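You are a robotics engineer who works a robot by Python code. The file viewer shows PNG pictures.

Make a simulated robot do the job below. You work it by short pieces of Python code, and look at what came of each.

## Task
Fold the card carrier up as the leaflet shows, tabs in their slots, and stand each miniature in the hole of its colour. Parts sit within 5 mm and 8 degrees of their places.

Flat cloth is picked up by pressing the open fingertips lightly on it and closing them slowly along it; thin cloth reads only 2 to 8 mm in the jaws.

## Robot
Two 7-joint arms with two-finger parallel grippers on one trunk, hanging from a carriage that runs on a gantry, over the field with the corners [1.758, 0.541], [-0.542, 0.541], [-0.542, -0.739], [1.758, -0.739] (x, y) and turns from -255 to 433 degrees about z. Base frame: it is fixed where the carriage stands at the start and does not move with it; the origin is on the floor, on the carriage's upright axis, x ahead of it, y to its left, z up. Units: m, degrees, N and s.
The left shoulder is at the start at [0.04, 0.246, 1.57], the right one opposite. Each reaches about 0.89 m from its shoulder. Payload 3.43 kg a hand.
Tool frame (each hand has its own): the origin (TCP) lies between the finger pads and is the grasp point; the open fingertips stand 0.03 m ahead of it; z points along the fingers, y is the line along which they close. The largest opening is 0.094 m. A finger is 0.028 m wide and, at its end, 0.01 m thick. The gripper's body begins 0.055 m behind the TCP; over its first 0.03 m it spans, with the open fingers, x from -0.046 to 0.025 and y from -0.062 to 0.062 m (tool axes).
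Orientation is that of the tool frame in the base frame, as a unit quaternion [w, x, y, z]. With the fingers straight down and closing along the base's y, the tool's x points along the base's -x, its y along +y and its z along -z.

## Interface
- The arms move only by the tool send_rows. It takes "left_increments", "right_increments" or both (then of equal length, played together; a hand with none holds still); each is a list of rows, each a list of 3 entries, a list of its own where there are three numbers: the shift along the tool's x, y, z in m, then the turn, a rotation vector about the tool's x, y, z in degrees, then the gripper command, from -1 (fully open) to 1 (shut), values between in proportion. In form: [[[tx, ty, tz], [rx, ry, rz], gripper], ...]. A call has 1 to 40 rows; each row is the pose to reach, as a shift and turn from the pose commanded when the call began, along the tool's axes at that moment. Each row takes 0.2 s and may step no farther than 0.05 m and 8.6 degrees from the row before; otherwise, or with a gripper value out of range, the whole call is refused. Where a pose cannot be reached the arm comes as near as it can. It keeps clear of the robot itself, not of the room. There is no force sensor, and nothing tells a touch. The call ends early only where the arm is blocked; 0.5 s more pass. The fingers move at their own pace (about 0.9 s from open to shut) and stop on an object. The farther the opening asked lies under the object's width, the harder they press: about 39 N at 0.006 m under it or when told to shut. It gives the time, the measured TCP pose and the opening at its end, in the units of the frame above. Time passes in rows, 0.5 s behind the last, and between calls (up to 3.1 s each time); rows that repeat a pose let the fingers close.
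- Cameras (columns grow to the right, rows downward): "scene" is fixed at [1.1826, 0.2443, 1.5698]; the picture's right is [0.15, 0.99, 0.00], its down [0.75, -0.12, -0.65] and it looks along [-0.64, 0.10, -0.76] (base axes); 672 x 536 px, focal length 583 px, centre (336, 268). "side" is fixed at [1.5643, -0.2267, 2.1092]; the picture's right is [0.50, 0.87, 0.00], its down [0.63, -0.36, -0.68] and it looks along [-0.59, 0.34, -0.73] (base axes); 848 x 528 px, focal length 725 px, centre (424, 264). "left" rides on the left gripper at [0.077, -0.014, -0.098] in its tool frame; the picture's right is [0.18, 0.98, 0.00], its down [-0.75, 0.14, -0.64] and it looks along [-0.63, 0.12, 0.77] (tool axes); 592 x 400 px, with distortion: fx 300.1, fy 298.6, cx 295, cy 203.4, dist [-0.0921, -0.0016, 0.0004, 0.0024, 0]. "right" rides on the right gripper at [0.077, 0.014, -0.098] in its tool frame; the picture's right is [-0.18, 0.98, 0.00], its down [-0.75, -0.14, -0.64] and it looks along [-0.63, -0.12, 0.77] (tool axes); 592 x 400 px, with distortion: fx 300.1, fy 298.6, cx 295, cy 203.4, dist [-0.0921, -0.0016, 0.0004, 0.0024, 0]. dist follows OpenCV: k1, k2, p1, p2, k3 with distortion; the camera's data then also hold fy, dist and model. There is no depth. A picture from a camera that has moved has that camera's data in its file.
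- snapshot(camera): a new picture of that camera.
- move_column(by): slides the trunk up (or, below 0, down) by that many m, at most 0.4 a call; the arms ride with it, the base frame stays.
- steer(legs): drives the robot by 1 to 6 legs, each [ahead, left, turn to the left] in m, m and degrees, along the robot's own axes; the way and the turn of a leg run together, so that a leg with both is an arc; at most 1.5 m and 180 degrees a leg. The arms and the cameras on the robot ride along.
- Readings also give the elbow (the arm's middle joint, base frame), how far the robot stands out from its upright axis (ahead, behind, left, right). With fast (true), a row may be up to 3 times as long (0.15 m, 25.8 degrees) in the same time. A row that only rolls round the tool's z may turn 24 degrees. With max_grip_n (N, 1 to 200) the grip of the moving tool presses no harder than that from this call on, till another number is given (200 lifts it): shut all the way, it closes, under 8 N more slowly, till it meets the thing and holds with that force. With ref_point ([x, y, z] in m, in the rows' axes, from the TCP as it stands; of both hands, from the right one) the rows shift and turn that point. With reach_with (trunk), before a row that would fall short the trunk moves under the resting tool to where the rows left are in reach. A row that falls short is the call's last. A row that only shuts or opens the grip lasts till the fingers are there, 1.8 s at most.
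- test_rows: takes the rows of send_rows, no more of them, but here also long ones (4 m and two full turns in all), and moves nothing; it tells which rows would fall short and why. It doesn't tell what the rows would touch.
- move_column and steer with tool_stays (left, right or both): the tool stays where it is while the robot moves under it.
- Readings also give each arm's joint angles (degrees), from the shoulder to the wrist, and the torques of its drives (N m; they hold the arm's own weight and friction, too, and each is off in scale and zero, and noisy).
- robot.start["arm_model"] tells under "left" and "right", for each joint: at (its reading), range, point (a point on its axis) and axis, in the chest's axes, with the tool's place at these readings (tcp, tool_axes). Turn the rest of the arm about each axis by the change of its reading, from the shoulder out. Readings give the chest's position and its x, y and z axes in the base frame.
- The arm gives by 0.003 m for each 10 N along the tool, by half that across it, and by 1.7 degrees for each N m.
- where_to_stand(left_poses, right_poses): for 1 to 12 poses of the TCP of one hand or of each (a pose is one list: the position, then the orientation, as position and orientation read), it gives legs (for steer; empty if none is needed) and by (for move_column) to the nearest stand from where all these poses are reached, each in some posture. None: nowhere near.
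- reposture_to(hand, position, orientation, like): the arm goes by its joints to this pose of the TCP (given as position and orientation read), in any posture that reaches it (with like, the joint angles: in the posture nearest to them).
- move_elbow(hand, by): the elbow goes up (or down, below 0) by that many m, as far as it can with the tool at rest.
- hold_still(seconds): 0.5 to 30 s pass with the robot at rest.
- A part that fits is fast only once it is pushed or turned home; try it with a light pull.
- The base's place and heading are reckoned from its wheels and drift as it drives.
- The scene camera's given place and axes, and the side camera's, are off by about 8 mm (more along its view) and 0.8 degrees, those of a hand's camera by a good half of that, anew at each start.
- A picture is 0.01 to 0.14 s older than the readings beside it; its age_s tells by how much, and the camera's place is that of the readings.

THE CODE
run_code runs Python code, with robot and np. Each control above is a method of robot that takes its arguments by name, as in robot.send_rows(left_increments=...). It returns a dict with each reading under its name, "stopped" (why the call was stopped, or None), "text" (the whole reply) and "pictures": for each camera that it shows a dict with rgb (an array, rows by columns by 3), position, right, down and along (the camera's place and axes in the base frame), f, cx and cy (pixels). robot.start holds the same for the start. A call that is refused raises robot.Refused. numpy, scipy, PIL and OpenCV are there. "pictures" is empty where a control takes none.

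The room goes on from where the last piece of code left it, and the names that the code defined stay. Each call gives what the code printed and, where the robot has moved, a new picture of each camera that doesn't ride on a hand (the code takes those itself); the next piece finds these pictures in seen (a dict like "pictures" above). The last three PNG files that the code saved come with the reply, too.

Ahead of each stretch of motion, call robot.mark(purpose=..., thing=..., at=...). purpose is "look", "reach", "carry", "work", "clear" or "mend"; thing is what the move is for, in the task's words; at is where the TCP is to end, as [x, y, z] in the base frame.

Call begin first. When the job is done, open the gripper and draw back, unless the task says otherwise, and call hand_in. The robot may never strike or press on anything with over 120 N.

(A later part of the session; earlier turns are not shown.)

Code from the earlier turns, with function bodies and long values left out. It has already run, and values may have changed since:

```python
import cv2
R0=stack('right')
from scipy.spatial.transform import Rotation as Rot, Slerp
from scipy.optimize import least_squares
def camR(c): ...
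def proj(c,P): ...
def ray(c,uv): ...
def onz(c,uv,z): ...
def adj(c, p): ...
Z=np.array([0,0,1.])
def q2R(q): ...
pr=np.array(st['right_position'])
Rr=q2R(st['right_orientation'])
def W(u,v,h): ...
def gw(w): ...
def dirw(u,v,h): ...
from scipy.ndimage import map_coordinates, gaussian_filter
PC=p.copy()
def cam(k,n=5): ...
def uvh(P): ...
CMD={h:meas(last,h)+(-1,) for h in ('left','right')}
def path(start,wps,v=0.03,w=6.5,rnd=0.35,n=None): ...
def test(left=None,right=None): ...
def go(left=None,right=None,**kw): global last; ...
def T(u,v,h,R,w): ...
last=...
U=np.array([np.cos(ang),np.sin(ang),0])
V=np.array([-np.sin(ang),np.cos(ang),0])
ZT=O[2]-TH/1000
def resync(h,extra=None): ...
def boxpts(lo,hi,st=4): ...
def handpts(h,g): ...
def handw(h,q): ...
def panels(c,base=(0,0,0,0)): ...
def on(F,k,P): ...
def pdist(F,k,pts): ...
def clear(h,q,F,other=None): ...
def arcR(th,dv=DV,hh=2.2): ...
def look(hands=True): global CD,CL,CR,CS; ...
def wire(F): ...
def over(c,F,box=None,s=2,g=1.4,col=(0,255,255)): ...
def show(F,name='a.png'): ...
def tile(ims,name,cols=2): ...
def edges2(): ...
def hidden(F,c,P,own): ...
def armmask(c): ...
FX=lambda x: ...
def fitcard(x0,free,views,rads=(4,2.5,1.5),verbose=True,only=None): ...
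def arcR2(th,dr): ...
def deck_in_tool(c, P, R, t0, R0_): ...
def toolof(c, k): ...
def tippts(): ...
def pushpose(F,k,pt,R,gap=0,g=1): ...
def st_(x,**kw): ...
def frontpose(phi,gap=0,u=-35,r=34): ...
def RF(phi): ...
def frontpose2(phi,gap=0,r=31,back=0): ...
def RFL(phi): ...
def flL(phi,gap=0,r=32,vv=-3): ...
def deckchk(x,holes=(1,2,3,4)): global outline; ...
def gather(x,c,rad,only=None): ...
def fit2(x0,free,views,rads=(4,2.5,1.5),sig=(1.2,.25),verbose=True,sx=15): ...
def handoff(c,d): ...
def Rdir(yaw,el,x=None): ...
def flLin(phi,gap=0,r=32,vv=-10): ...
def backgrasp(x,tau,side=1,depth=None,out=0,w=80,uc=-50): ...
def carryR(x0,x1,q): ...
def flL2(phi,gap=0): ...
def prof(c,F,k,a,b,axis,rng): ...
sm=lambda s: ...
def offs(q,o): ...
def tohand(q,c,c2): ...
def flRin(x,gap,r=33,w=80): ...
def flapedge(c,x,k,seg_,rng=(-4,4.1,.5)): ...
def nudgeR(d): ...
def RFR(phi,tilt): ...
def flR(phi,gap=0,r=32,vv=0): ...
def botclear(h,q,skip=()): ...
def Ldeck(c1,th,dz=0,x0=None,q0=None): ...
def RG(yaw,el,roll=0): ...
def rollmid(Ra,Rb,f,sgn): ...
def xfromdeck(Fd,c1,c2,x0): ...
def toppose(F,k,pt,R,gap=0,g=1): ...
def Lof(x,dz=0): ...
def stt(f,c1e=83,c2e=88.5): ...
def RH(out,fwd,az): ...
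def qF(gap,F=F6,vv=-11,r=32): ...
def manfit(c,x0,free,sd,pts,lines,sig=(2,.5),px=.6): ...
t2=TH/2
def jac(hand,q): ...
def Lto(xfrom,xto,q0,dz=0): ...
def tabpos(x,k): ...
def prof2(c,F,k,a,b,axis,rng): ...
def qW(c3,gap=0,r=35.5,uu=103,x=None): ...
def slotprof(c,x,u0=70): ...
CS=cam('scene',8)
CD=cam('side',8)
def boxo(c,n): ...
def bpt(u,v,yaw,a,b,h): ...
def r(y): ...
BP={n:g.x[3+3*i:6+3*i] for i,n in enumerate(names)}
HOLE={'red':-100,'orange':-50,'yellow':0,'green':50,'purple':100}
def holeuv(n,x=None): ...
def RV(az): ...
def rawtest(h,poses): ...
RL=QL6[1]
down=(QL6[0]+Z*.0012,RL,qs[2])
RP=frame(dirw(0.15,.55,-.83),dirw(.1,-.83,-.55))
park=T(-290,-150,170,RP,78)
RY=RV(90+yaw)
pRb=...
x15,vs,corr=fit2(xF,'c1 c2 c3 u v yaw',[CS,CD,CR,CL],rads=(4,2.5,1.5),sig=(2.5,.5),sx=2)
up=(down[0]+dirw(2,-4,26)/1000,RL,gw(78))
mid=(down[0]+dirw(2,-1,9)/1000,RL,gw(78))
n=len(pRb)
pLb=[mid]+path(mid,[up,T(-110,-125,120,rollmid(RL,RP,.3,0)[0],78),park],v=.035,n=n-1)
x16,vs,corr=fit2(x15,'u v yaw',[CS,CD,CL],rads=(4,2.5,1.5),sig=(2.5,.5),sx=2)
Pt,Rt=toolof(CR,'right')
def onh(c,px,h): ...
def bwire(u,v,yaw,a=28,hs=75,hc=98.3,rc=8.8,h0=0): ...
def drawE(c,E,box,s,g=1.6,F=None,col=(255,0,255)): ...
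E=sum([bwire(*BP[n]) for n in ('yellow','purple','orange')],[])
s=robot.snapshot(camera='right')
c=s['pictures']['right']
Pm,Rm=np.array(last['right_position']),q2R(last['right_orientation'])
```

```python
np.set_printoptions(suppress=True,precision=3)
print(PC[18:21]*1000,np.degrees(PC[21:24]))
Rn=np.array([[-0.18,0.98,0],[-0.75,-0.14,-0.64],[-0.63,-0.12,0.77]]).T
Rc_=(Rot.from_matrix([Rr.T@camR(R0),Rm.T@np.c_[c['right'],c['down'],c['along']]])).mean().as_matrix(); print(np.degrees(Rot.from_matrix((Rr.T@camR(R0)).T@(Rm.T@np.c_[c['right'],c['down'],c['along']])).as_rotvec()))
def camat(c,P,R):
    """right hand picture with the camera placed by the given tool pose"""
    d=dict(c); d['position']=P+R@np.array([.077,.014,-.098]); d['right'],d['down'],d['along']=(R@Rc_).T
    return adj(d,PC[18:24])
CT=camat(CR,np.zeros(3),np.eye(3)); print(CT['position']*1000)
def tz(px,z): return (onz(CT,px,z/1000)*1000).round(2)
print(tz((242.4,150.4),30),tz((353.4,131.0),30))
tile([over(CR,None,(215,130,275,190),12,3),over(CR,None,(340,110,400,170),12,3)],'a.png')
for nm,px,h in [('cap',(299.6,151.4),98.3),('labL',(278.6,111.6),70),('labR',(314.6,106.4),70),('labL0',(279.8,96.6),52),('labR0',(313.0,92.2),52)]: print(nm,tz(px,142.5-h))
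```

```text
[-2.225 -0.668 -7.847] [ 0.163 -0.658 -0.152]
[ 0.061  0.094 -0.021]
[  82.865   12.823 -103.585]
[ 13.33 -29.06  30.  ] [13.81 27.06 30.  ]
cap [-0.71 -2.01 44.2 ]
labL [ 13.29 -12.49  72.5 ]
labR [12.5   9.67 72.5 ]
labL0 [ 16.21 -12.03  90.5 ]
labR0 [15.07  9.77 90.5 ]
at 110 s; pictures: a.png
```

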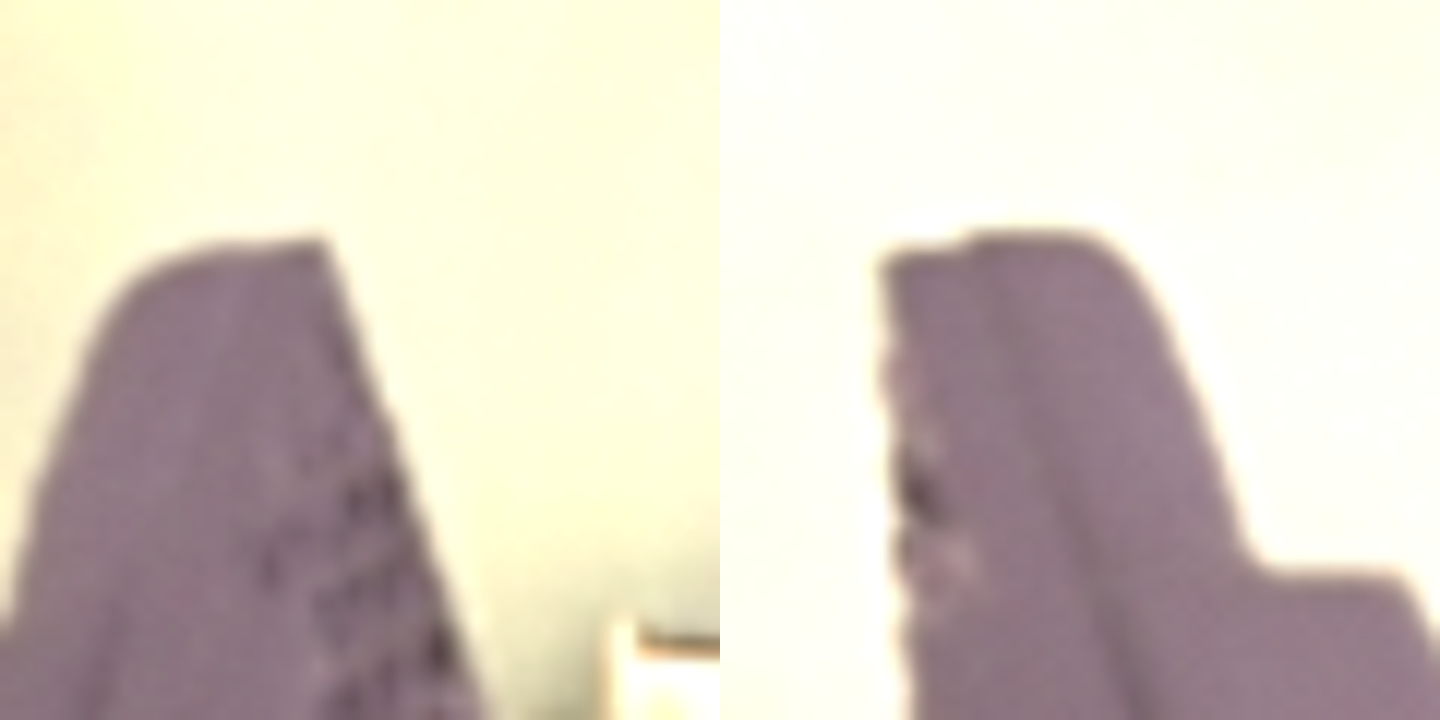

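```python
np.set_printoptions(suppress=True,precision=2)
u,v,yaw=BP['yellow']; RY=RV(90+17.8)
gq=T(u-1.2,v-.5,54,RY,42)
rows=path(CMD['right'],[gq],v=.022)+[(gq[0],RY,1)]
ok=go(None,rows,max_grip_n=22)
CR=cam('right',8); CG=CR
tile([over(CR,None,(230,70,390,270),5,1.8),over(CR,None,None,1.35,1.5)],'a.png')
```

```text
left tip [-289.2 -149.5  169.6] err [ 0.8  0.5 -0.4] [ 0. -0.  0.] w 0.0779 q [78.6, 65.4, -133.6, 134.7, -2.2, -51.6, 111.9] tq [10.97, 2.07, 6.71, 4.47, 1.0, -0.03, 0.11]
right tip [238.3 -80.5  54.6] err [-1.7 -1.3  0.6] [ 0.  0. -0.] w 0.0275 q [45.4, 54.3, -76.5, 94.3, -66.7, -25.9, 16.9] tq [15.22, 7.0, 9.76, 3.1, -0.03, 0.15, -0.09]
at 113 s; pictures: scene, side, a.png
```

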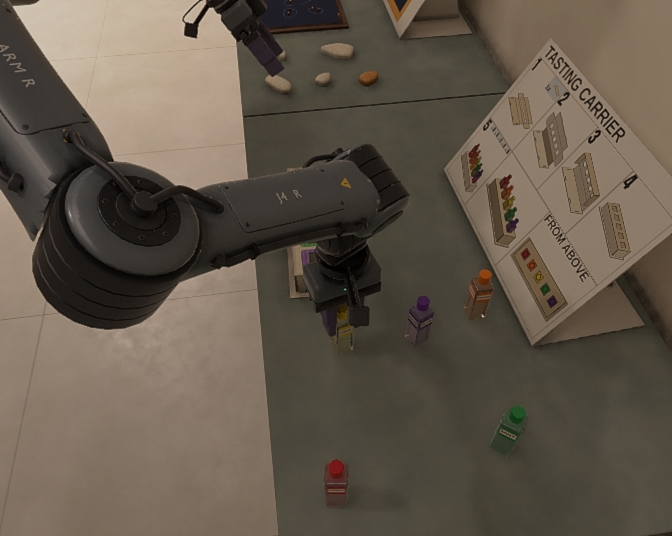

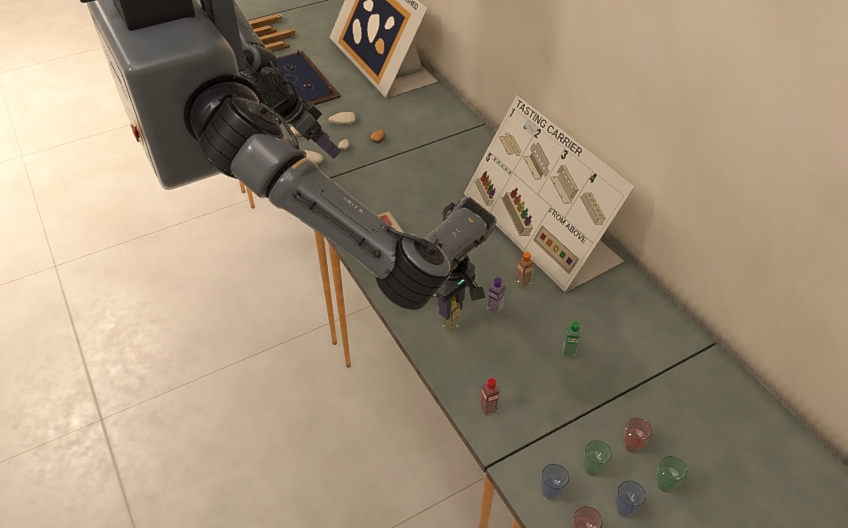

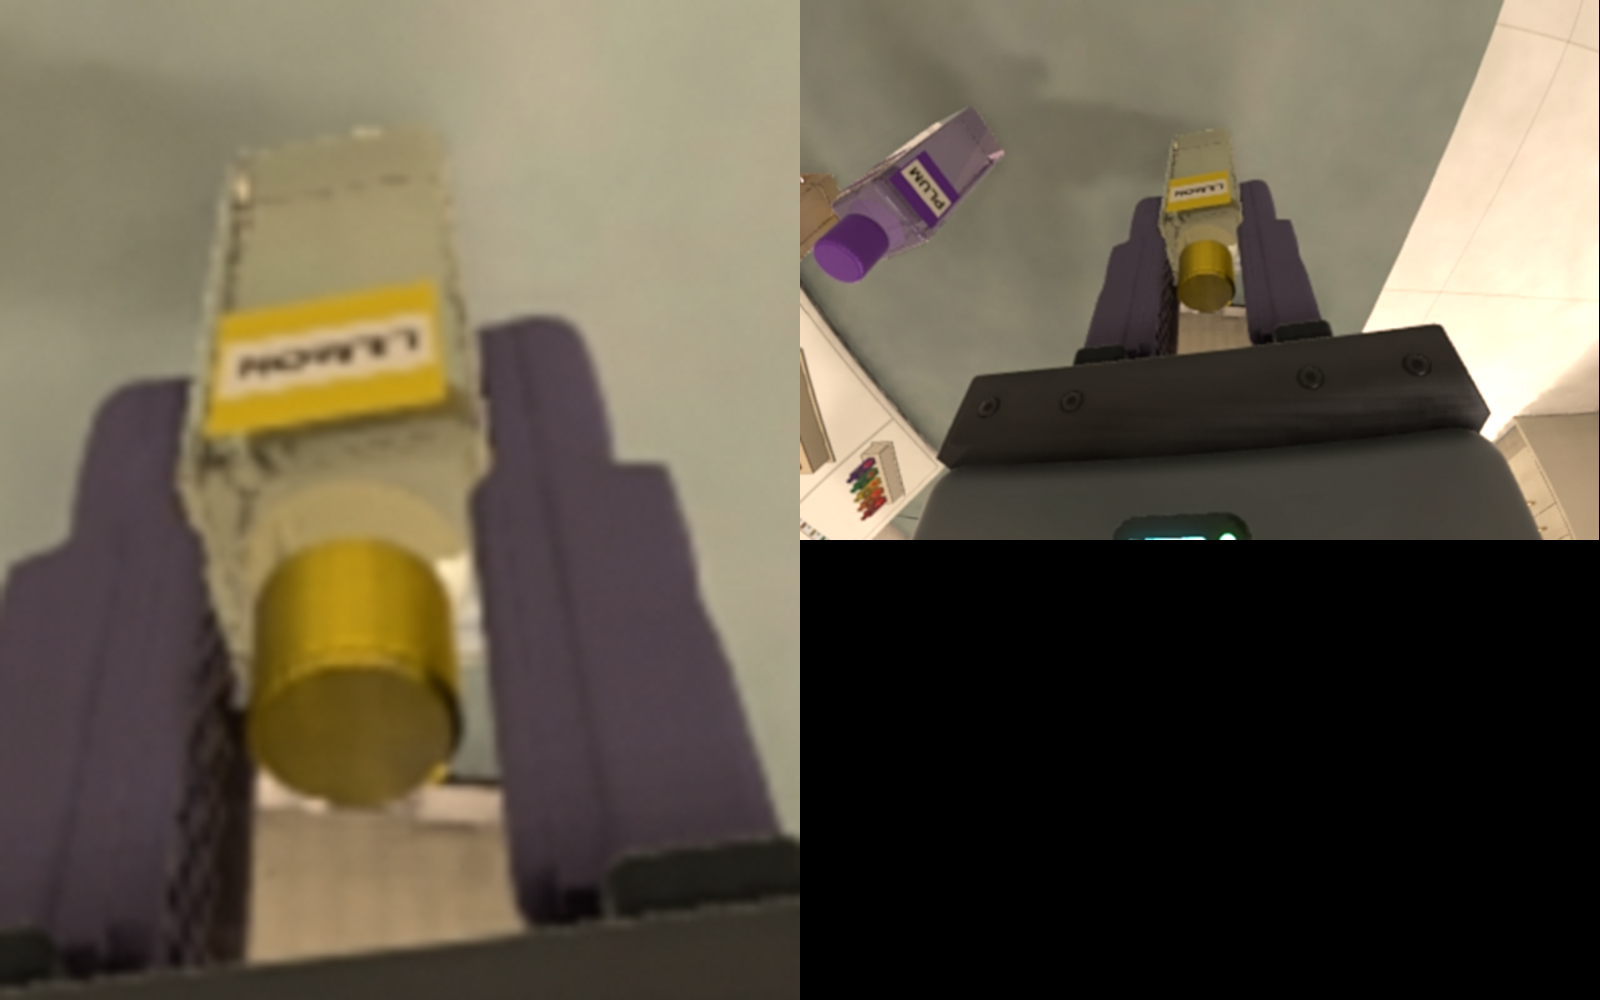

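```python
def px5(x,y): return np.array([230+x/5,70+y/5])
CT=camat(CG,np.zeros(3),np.eye(3))
zb=84.3
print('bottom',tz(px5(240,152),zb),tz(px5(370,131),zb),tz(px5(443,126),zb))
for hc in (97,98.3,100): print('cap',hc,[tz(px5(*p),zb-hc) for p in [(354,664),(354,806),(249,740),(460,730)]])
def tx(px,x):
    d=ray(CT,px); return ((CT['position']+d*(x/1000-CT['position'][0])/d[0])*1000).round(2)
for x in (14,15,16):
    print(x,'label',[tx(px5(*p),x) for p in [(222,316),(433,281),(205,437),(447,402)]])
    print('   sil',[tx(px5(*p),x-1) for p in [(228,170),(182,470),(445,140),(488,455)]],'finger',[tx(px5(*p),13.5) for p in [(190,380),(480,328)]])
```

```text
bottom [ 16.11 -12.91  84.3 ] [15.72  3.88 84.3 ] [14.67 13.05 84.3 ]
cap 97 [array([  8.6 ,   0.03, -12.7 ]), array([ -7.  ,  -2.76, -12.7 ]), array([  2.12,  -9.9 , -12.7 ]), array([  0.11,   7.3 , -12.7 ])]
cap 98.3 [array([  9.66,   0.21, -14.  ]), array([ -5.72,  -2.54, -14.  ]), array([  3.28,  -9.58, -14.  ]), array([  1.3 ,   7.38, -14.  ])]
cap 100 [array([ 11.05,   0.45, -15.7 ]), array([ -4.03,  -2.25, -15.7 ]), array([  4.79,  -9.15, -15.7 ]), array([  2.84,   7.48, -15.7 ])]
14 label [array([ 14.  , -12.94,  41.87]), array([14.  ,  9.64, 41.57]), array([ 14.  , -12.92,  16.96]), array([14.  ,  9.72, 16.2 ])]
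   sil [array([ 13.  , -15.39,  87.2 ]), array([ 13.  , -15.07,  13.4 ]), array([13.  , 13.04, 83.81]), array([13.  , 12.69,  7.78])] finger [array([ 13.5 , -15.54,  29.65]), array([13.5 , 13.69, 30.4 ])]
15 label [array([ 15.  , -12.56,  39.76]), array([15.  ,  9.68, 39.47]), array([ 15.  , -12.54,  15.21]), array([15.  ,  9.76, 14.46])]
   sil [array([ 14.  , -14.98,  84.47]), array([ 14.  , -14.67,  11.73]), array([14.  , 13.04, 81.13]), array([14.  , 12.7 ,  6.18])] finger [array([ 13.5 , -15.54,  29.65]), array([13.5 , 13.69, 30.4 ])]
16 label [array([ 16.  , -12.19,  37.65]), array([16.  ,  9.73, 37.36]), array([ 16.  , -12.17,  13.46]), array([16.  ,  9.81, 12.72])]
   sil [array([ 15.  , -14.58,  81.74]), array([ 15.  , -14.27,  10.05]), array([15.  , 13.04, 78.45]), array([15.  , 12.7 ,  4.59])] finger [array([ 13.5 , -15.54,  29.65]), array([13.5 , 13.69, 30.4 ])]
at 113 s; pictures: none, as the robot has not moved
```

```python
xF=st_(x15,c1=90,c2=90,c3=90,h=0,pitch=0,fl=90,fr=90,u=3.1,v=21.2,yaw=0.0)
INH=np.array([1.8,-1.15,84.3])   # foot centre in the tool frame
def overhole(n,hb,x=None,az=None,inh=None):
    x=xF if x is None else x; inh=INH if inh is None else inh
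    hu,hv,_=holeuv(n,x); R=RV(90+x[8]); return (W(hu,hv,hb)-R@inh/1000,R,1)
qs=CMD['right']; hov=overhole('yellow',56); hov=(hov[0]-U*.001,)+hov[1:]
wp=[(qs[0]+dirw(-6,-2,45)/1000,qs[1],1),T(175,-92,122,RV(100),0),(hov[0]+dirw(22,0,10)/1000,hov[1],1),hov]
wp=[(p,r,1) for p,r,_ in wp]
pR=path(qs,wp,v=.035)
print(len(pR),[uvh(p[0]+p[1]@INH/1000).round(0).tolist() for p in pR]); print(test(None,pR))
robot.mark(purpose='carry',thing='yellow miniature',at=[float(a) for a in overhole('yellow',2.5)[0]])
ok=go(None,pR)
CR=cam('right',8)
cc=camat(CR,*CMD['right'][:2])
tile([over(cc,FX(xF),(170,0,450,270),2.9,1.5),over(cc,None,(170,0,450,270),2.9,1.5)],'a.png')
```

```text
10 [[240.0, -78.0, 11.0], [229.0, -81.0, 36.0], [207.0, -85.0, 55.0], [176.0, -90.0, 64.0], [143.0, -94.0, 67.0], [109.0, -96.0, 67.0], [76.0, -100.0, 67.0], [42.0, -102.0, 65.0], [12.0, -104.0, 61.0], [2.0, -104.0, 56.0]]
every row is in reach
left tip [-289.  -149.4  169.4] err [ 1.   0.6 -0.6] [ 0. -0.  0.] w 0.0779 q [78.6, 65.4, -133.6, 134.7, -2.3, -51.6, 112.0] tq [11.14, 2.59, 6.63, 4.55, 1.05, -0.02, 0.12]
right tip [  -1.2 -105.5  109.8] err [-1.6 -0.4 -0.5] [ 0.1 -0.2  0.1] w 0.0274 q [71.7, 22.0, -104.8, 98.9, -71.1, -20.2, 78.9] tq [18.85, -0.51, 11.0, 2.43, 0.07, 0.08, -0.07]
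at 115 s; pictures: scene, side, a.png
```

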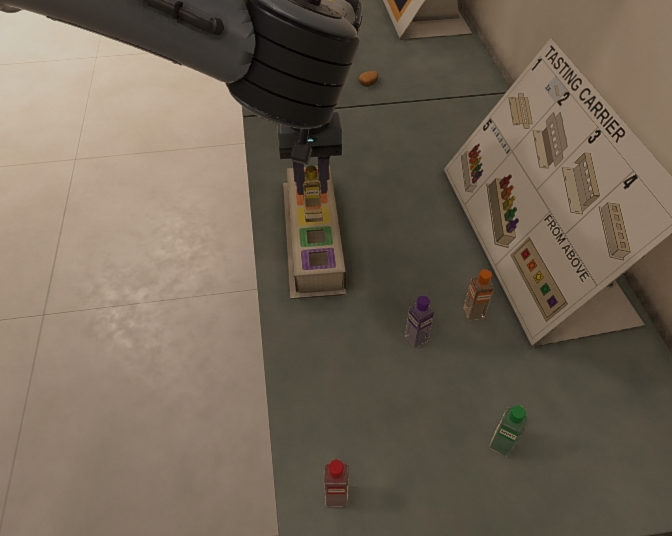

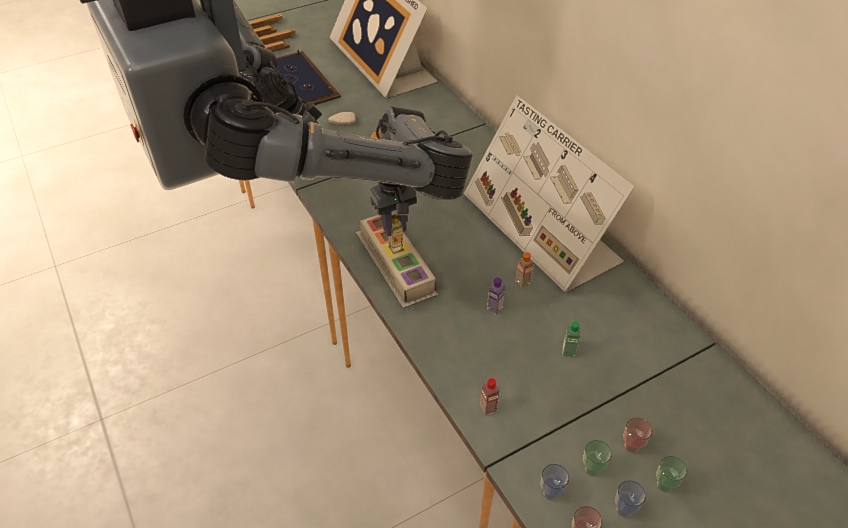

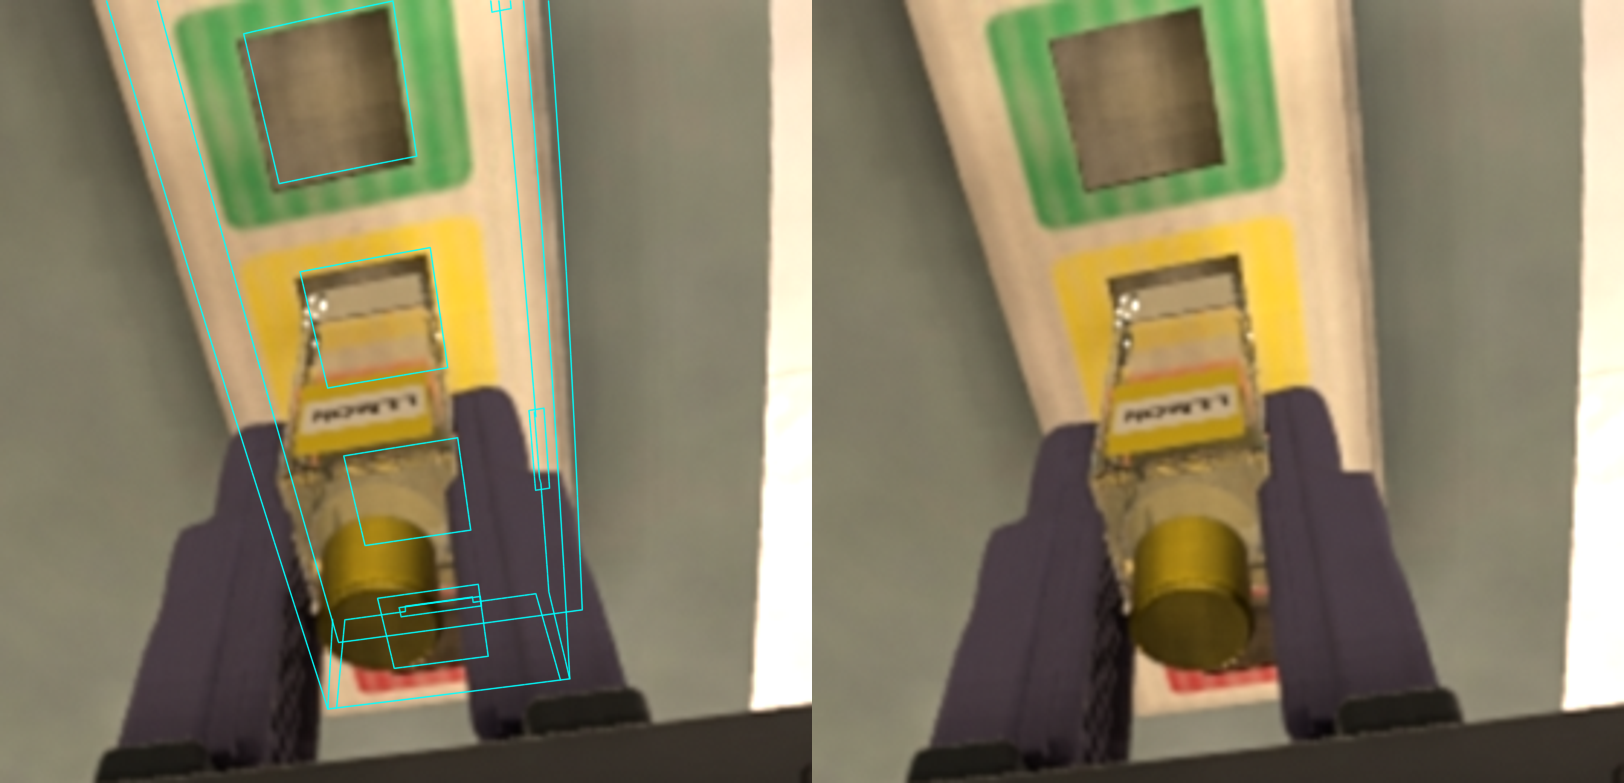

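```python
def cedge(c,P,Tn,rad,mask,thr=5):
    """subpixel colour edge along the normal at 3-D points P with tangents Tn"""
    if '_c' not in c: c['_c']=[gaussian_filter(np.asarray(c['rgb'],float)[...,k],.5) for k in range(3)]
    H,Wd=c['_c'][0].shape; q=proj(c,P); t=proj(c,P+Tn*.001)-q; t/=np.linalg.norm(t,axis=1)[:,None]; nn=np.c_[t[:,1],-t[:,0]]
    d=np.arange(-rad-1,rad+1.01,.25); out=[]
    for i in range(len(P)):
        if not(4<q[i,0]<Wd-4 and 4<q[i,1]<H-4) or mask[int(q[i,1]),int(q[i,0])]: continue
        gr=0
        for ch in c['_c']:
            p_=0
            for o in (-1,0,1): pp=q[i]+np.outer(d,nn[i])+t[i]*o-.5; p_=p_+map_coordinates(ch,[pp[:,1],pp[:,0]],order=3,prefilter=False)/3
            gr=gr+np.gradient(p_,d)**2
        gr=np.sqrt(gr); k=4+np.argmax(gr[4:-4])
        if gr[k]<thr or k in (4,len(gr)-5): continue
        out.append((i,q[i]+nn[i]*(d[k]+.125*(gr[k-1]-gr[k+1])/(gr[k-1]-2*gr[k]+gr[k+1]-1e-9)),nn[i]))
    return out
def hullmask(c,P,dil=3):
    m=np.zeros(c['rgb'].shape[:2],np.uint8); cv2.fillConvexPoly(m,cv2.convexHull(np.int32(proj(c,P))),1)
    return cv2.dilate(m,np.ones((2*dil+1,2*dil+1),np.uint8))>0
def botpts(P,R,a=14.2):
    return np.array([P+R@np.array([sx*a,sy*a,-h])/1000 for sx in (1,-1) for sy in (1,-1) for h in (0,76)]+[P+R@np.array([sx*9,sy*9,-99])/1000 for sx in (1,-1) for sy in (1,-1)])
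RING=np.array([15.1,22.5,27.0]); PLACED=[]
def deckfit(c,q,x0,inh,freering=False,sz=1.0,rads=(5,2.5,1.5)):
    cc=camat(c,q[0],q[1]); cc.pop('_c',None)
    mask=cv2.dilate(c['mask'].astype(np.uint8),np.ones((3,3),np.uint8))>0
    if inh is not None: mask|=hullmask(cc,botpts(q[0]+q[1]@inh/1000,q[1]))
    for n in PLACED:
        P=botpts(W(*holeuv(n,x0)[:2],2.5),RV(90+x0[8]),15); P[:,2]=np.maximum(P[:,2],ZT+.047)
        if ((P-cc['position'])@cc['along']>.02).all(): mask|=hullmask(cc,P,4)
    def model(y):
        x=st_(x0,u=y[0],v=y[1],h=y[2],yaw=y[3]); F=FX(x); rg=y[4:7] if freering else RING; P=[];Tn=[];kind=[]
        for k in HOLE.values():
            for j,(au,av,m) in enumerate(((rg[0],rg[0],2),(rg[1],rg[2],7))):
                for s in (-1,1):
                    for t in np.linspace(-1,1,9):
                        P+=[(k+s*au,t*(av-m),-t2),(k+t*(au-m),s*av,-t2)]; Tn+=[1,0]; kind+=[j,j]
        return x,on(F,'deck',P),F['deck'][0][:,Tn].T,np.array(kind)
    y0=np.r_[x0[5],x0[6],x0[7],x0[8],RING]; y=y0.copy()
    for rad in rads:
        x,P,Tn,kind=model(y); ob=cedge(cc,P,Tn,rad,mask); idx=[o[0] for o in ob]; Q=np.array([o[1] for o in ob]); N=np.array([o[2] for o in ob])
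        res=lambda y:((proj(cc,model(y)[1][idx])-Q)*N).sum(1)
        def rr(y): e=res(y)/.4; return np.r_[np.sign(e)*np.sqrt(np.log1p(e*e))*.6,(y-y0)/[8,8,sz,2,2,2,2]]
        g=least_squares(rr,y); y=g.x
    e=res(y); print('deck',y[:4].round(2),y[4:].round(2) if freering else '','n',len(e),'rms %.2f'%np.sqrt(np.mean(np.minimum(e*e,2))))
    x=model(y)[0]
    return x,cc,Q,y
def offset(n,x,q,inh):
    foot=uvh(q[0]+q[1]@inh/1000); hv=holeuv(n,x); d=hv-foot
    print('hole - foot (u,v) %.2f %.2f  foot over deck %.1f  yaw %.2f'%(d[0],d[1],foot[2]-hv[2]-t2,x[8]-(np.degrees(np.arctan2(q[1][:,0]@V,q[1][:,0]@U)))))
    return d
def showfit(cc,x,Q,q,inh,box=(190,0,430,240),s=3.3):
    foot=q[0]+q[1]@inh/1000; E=[]
    cs=[(1,-1),(1,1),(-1,1),(-1,-1)]
    for i in range(4): E.append(tuple(foot+q[1]@np.array([a*13.9,b*13.9,0])/1000 for a,b in (cs[i],cs[(i+1)%4])))
    im=drawE(cc,E,box,s,1.5,FX(x))
    for p in Q: cv2.circle(im,tuple(np.int32((p-box[:2])*s)),1,(255,0,0),-1)
    return im
q=CMD['right']
for sz in (1,10): xm,cc,Q,y=deckfit(CR,q,xF,INH,True,sz); d=offset('yellow',xm,q,INH)
print(np.abs(CR['rgb'][120:160,270:320]-CG['rgb'][120:160,270:320]).mean())
tile([showfit(cc,xm,Q,q,INH),over(cc,None,(260,70,360,170),8,1.5)],'a.png')
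```

```text
deck [ 2.12 22.03  0.22  0.38] [15.32 21.95 27.23] n 95 rms 0.23
hole - foot (u,v) 0.00 0.80  foot over deck 8.0  yaw 0.38
deck [ 2.16 22.02  0.37  0.38] [15.31 21.95 27.21] n 95 rms 0.23
hole - foot (u,v) 0.10 0.80  foot over deck 7.9  yaw 0.38
11.498958333333333
at 115 s; pictures: a.png
```

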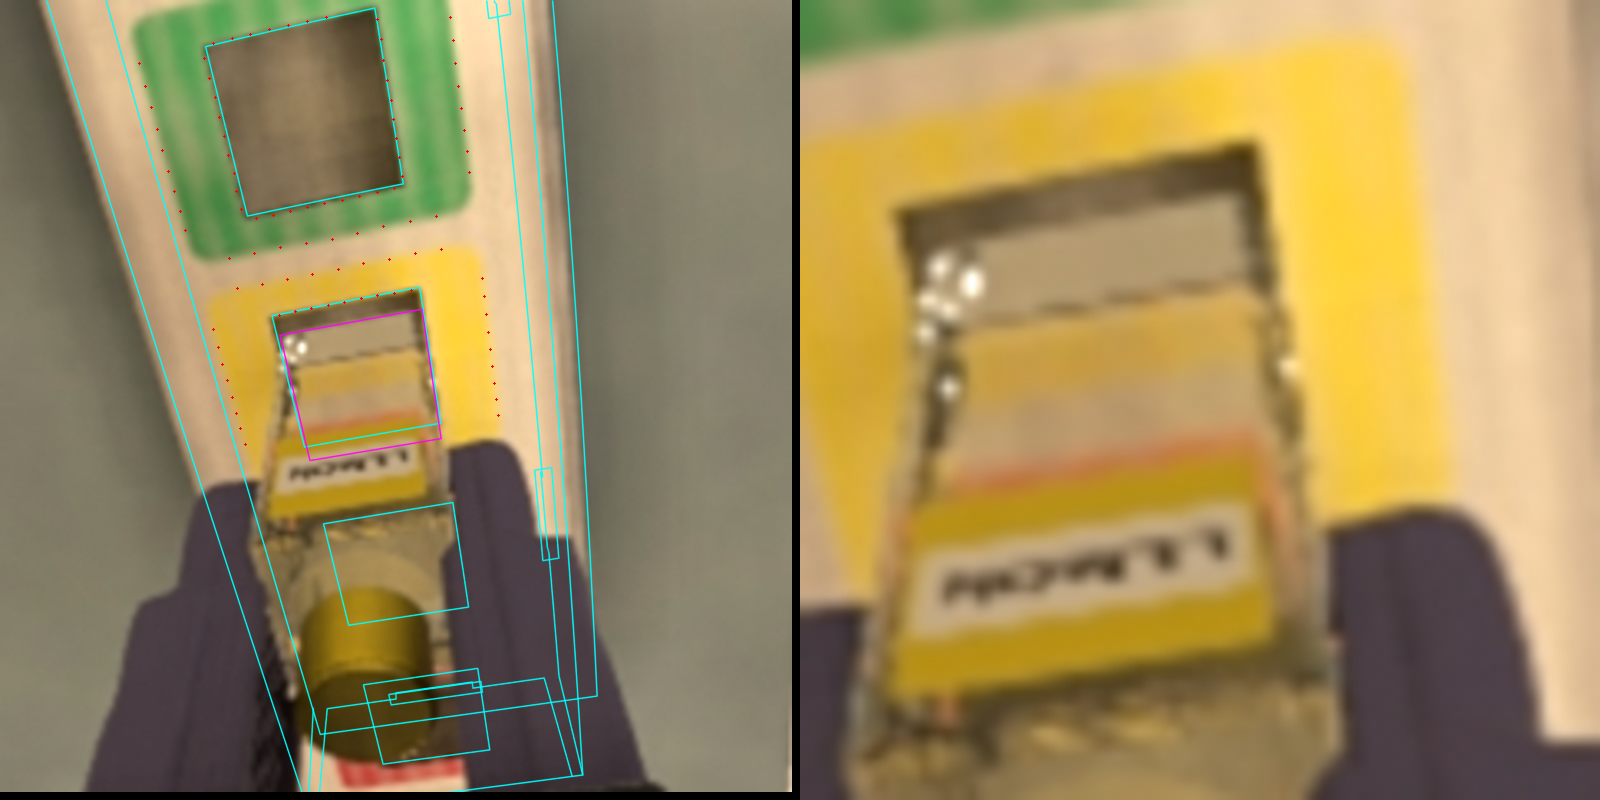

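```python
RING=np.array([15.3,21.95,27.2])
q=CMD['right']; xY=st_(xm,h=0.2)
tgt=overhole('yellow',42,xY); print(uvh(tgt[0])-uvh(q[0]))
r1=(tgt[0]+Z*.010,tgt[1],1)
rows=[r1,(tgt[0]+Z*.005,tgt[1],1),tgt]
ok=go(None,rows)
CR=cam('right',5); q=CMD['right']
xm,cc,Q,y=deckfit(CR,q,xY,INH,False,3); d=offset('yellow',xm,q,INH)
tile([showfit(cc,xm,Q,q,INH),over(cc,None,(260,70,360,170),8,1.5)],'a.png')
```

```text
[  0.1   0.7 -14. ]
left tip [-289.2 -149.6  169.4] err [ 0.7  0.5 -0.6] [-0.1 -0.2 -0. ] w 0.0779 q [78.7, 65.4, -133.6, 134.7, -2.3, -51.6, 112.0] tq [11.05, 2.01, 6.69, 4.4, 1.03, -0.01, 0.1]
right tip [  -1.9 -106.2   94.7] err [-2.4 -1.7 -1.6] [ 0.1 -0.2 -0.2] w 0.0274 q [70.4, 21.6, -105.5, 96.9, -69.5, -20.9, 77.2] tq [20.07, -0.59, 10.23, 2.61, 0.03, 0.0, 0.01]
deck [ 2.3  21.93  0.42  0.66]  n 101 rms 0.24
hole - foot (u,v) 0.10 -0.10  foot over deck -6.2  yaw 0.28
at 116 s; pictures: scene, side, a.png
```

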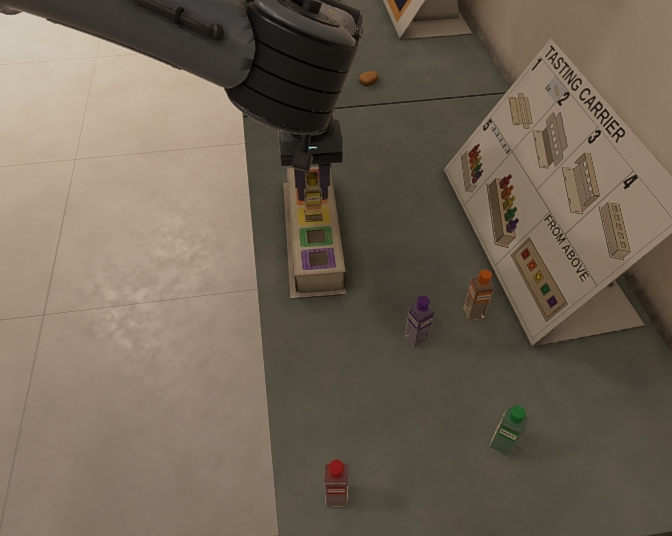

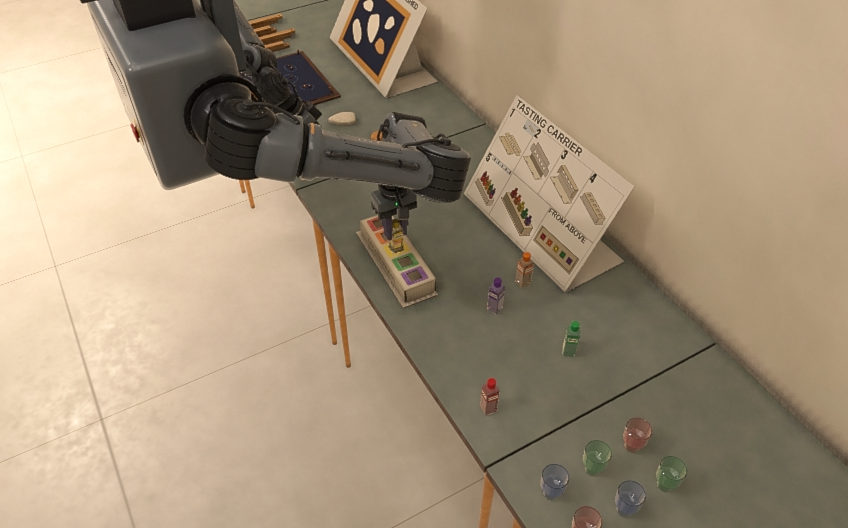

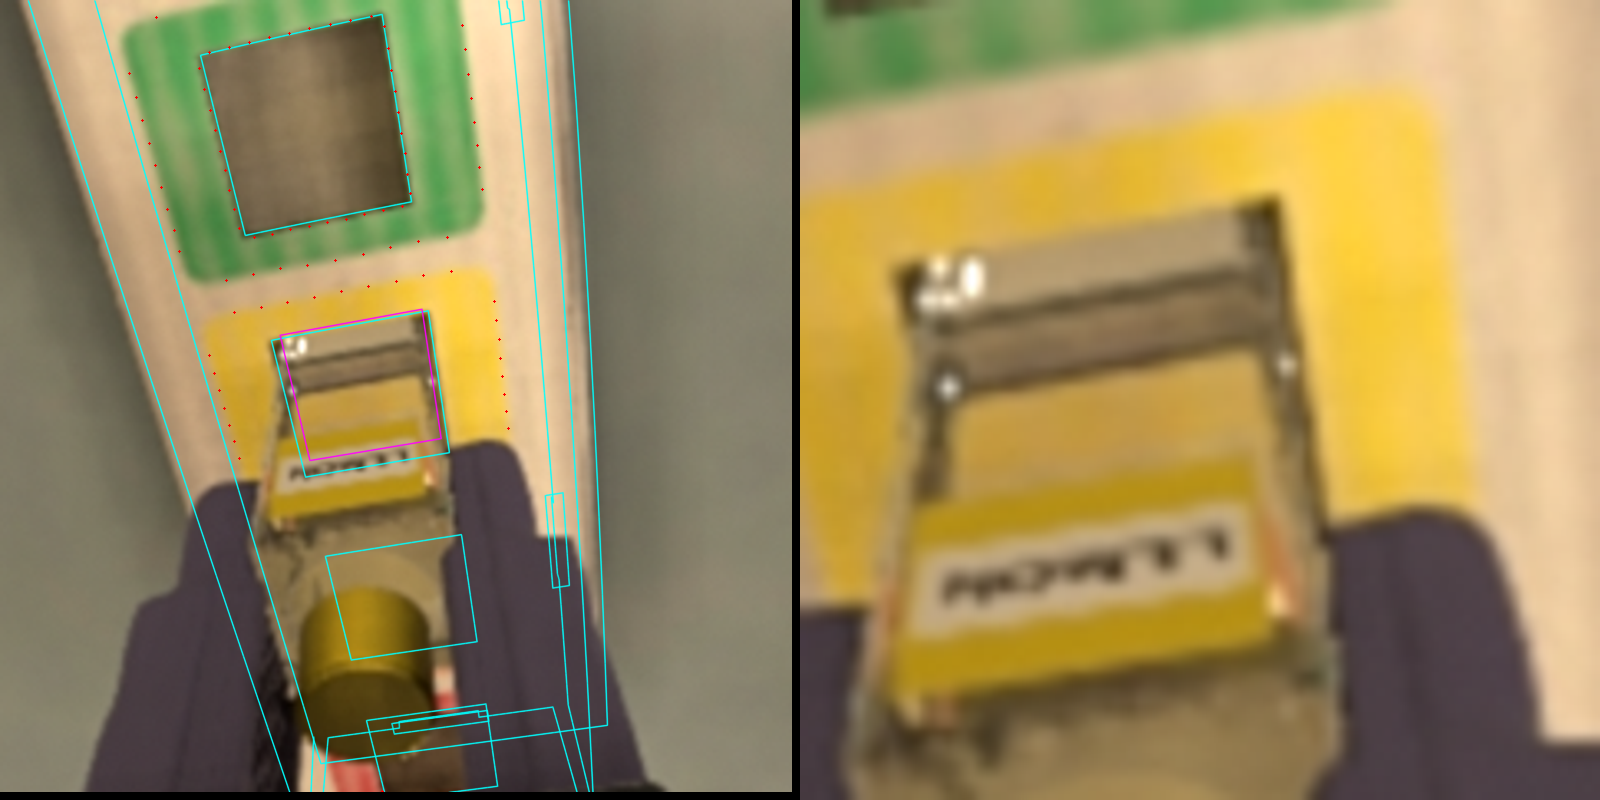

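```python
xY=st_(xm,h=0.3)
bot=overhole('yellow',2.1,st_(xY,yaw=.5))
rows=path(CMD['right'],[bot],v=.016)
ok=go(None,rows)
CR=cam('right',5); q=CMD['right']
xm,cc,Q,y=deckfit(CR,q,xY,INH,False,3); d=offset('yellow',xm,q,INH)
tile([showfit(cc,xm,Q,q,INH),over(cc,None,(260,70,360,170),8,1.5)],'a.png')
# bottle model, calibrated on the picture at the grip
BM=dict(a=13.9,wl=11.05,h0=46.0,h1=70.4,s0=52.3,s1=64.0,hc=98.3,rc=8.65)
def bmodel(y,m):
    R=Rot.from_euler('zy',[y[3],y[4]],degrees=True).as_matrix(); P=[];Tn=[];K=[]
    for k in ('h0','h1'):
        for t in np.linspace(-.85,.85,10): P.append((m['a'],t*m['wl'],-m[k])); Tn.append((0,1,0)); K.append(k)
    for s in (-1,1):
        for t in np.linspace(.12,.88,7): P.append((m['a'],s*m['wl'],-(m['h0']+t*(m['h1']-m['h0'])))); Tn.append((0,0,1)); K.append('w')
    for t in np.radians(np.linspace(100,275,18)): P.append((m['rc']*np.cos(t),m['rc']*np.sin(t),-m['hc'])); Tn.append((-np.sin(t),np.cos(t),0)); K.append('c')
    return (np.array(P)@R.T+y[:3])/1000,np.array(Tn)@R.T,K
def botfit(c,y0,sd=(6,6,.7,6,.4),free=(),rads=(6,3,1.5,1.2)):
    ct=camat(c,np.zeros(3),np.eye(3)); ct.pop('_c',None); mask=np.zeros(c['rgb'].shape[:2],bool)
    y0=np.r_[y0,[BM[k] for k in free]]; y=y0.copy(); sd=np.r_[sd,[1.5]*len(free)]
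    mod=lambda y:bmodel(y,{**BM,**dict(zip(free,y[5:]))})
    for rad in rads:
        P,Tn,K=mod(y); ob=cedge(ct,P,Tn,rad,mask,3); idx=[o[0] for o in ob]; Q=np.array([o[1] for o in ob]); N=np.array([o[2] for o in ob])
        res=lambda y:((proj(ct,mod(y)[0][idx])-Q)*N).sum(1)
        def rr(y): e=res(y)/.4; return np.r_[np.sign(e)*np.sqrt(np.log1p(e*e))*.6,(y-y0)/sd]
        y=least_squares(rr,y).x
    e=res(y); print('bottle',y.round(2),'n',len(e),'rms %.2f'%np.sqrt(np.mean(np.minimum(e*e,2))))
    return y,ct,Q,mod(y)[0]
def showbot(ct,Q,P,box=(250,80,370,250),s=4.7):
    im=over(ct,None,box,s,1.8)
    for p in Q: cv2.circle(im,tuple(np.int32((p-box[:2])*s)),2,(255,0,0),-1)
    for p in proj(ct,P): cv2.circle(im,tuple(np.int32((p-box[:2])*s)),1,(0,255,255),-1)
    return im
yb,ct,Q,P=botfit(CG,[1.8,-1.15,84.3,0,0],(.05,.3,.05,1,.1),('wl','h0','h1','hc','rc'),rads=(2,1.5,1.2))
im1=showbot(ct,Q,P)
yb2,ct,Q,P=botfit(CR,[1.8,-1.15,84.3,0,0],(.05,.3,.05,1,.1),('wl','h0','h1','hc','rc'),rads=(2,1.5,1.2))
tile([im1,showbot(ct,Q,P)],'b.png')
```

```text
left tip [-289.  -149.2  169.5] err [ 0.9  0.8 -0.5] [ 0.1 -0.2 -0.1] w 0.0779 q [78.8, 65.5, -133.5, 134.9, -2.6, -51.6, 112.2] tq [10.5, 1.55, 6.54, 4.24, 1.1, -0.01, 0.07]
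right tip [  -1.  -104.1   59.2] err [-1.6  0.5  2.8] [ 0.  -0.3 -0.3] w 0.0274 q [67.7, 20.0, -108.2, 91.5, -64.7, -21.6, 73.2] tq [17.95, -0.22, 9.16, 2.18, 0.39, 0.06, -0.06]
deck [ 2.23 21.37 -1.81  0.7 ]  n 89 rms 0.30
hole - foot (u,v) -0.10 -0.50  foot over deck -43.9  yaw 0.20
bottle [ 1.8  -1.14 84.3   0.22 -0.   10.88 46.47 70.65 96.89  8.9 ] n 44 rms 0.23
bottle [ 1.8  -1.14 84.3   0.2  -0.   10.94 46.56 70.8  96.88  8.87] n 47 rms 0.27
at 117 s; pictures: scene, side, a.png, b.png
```

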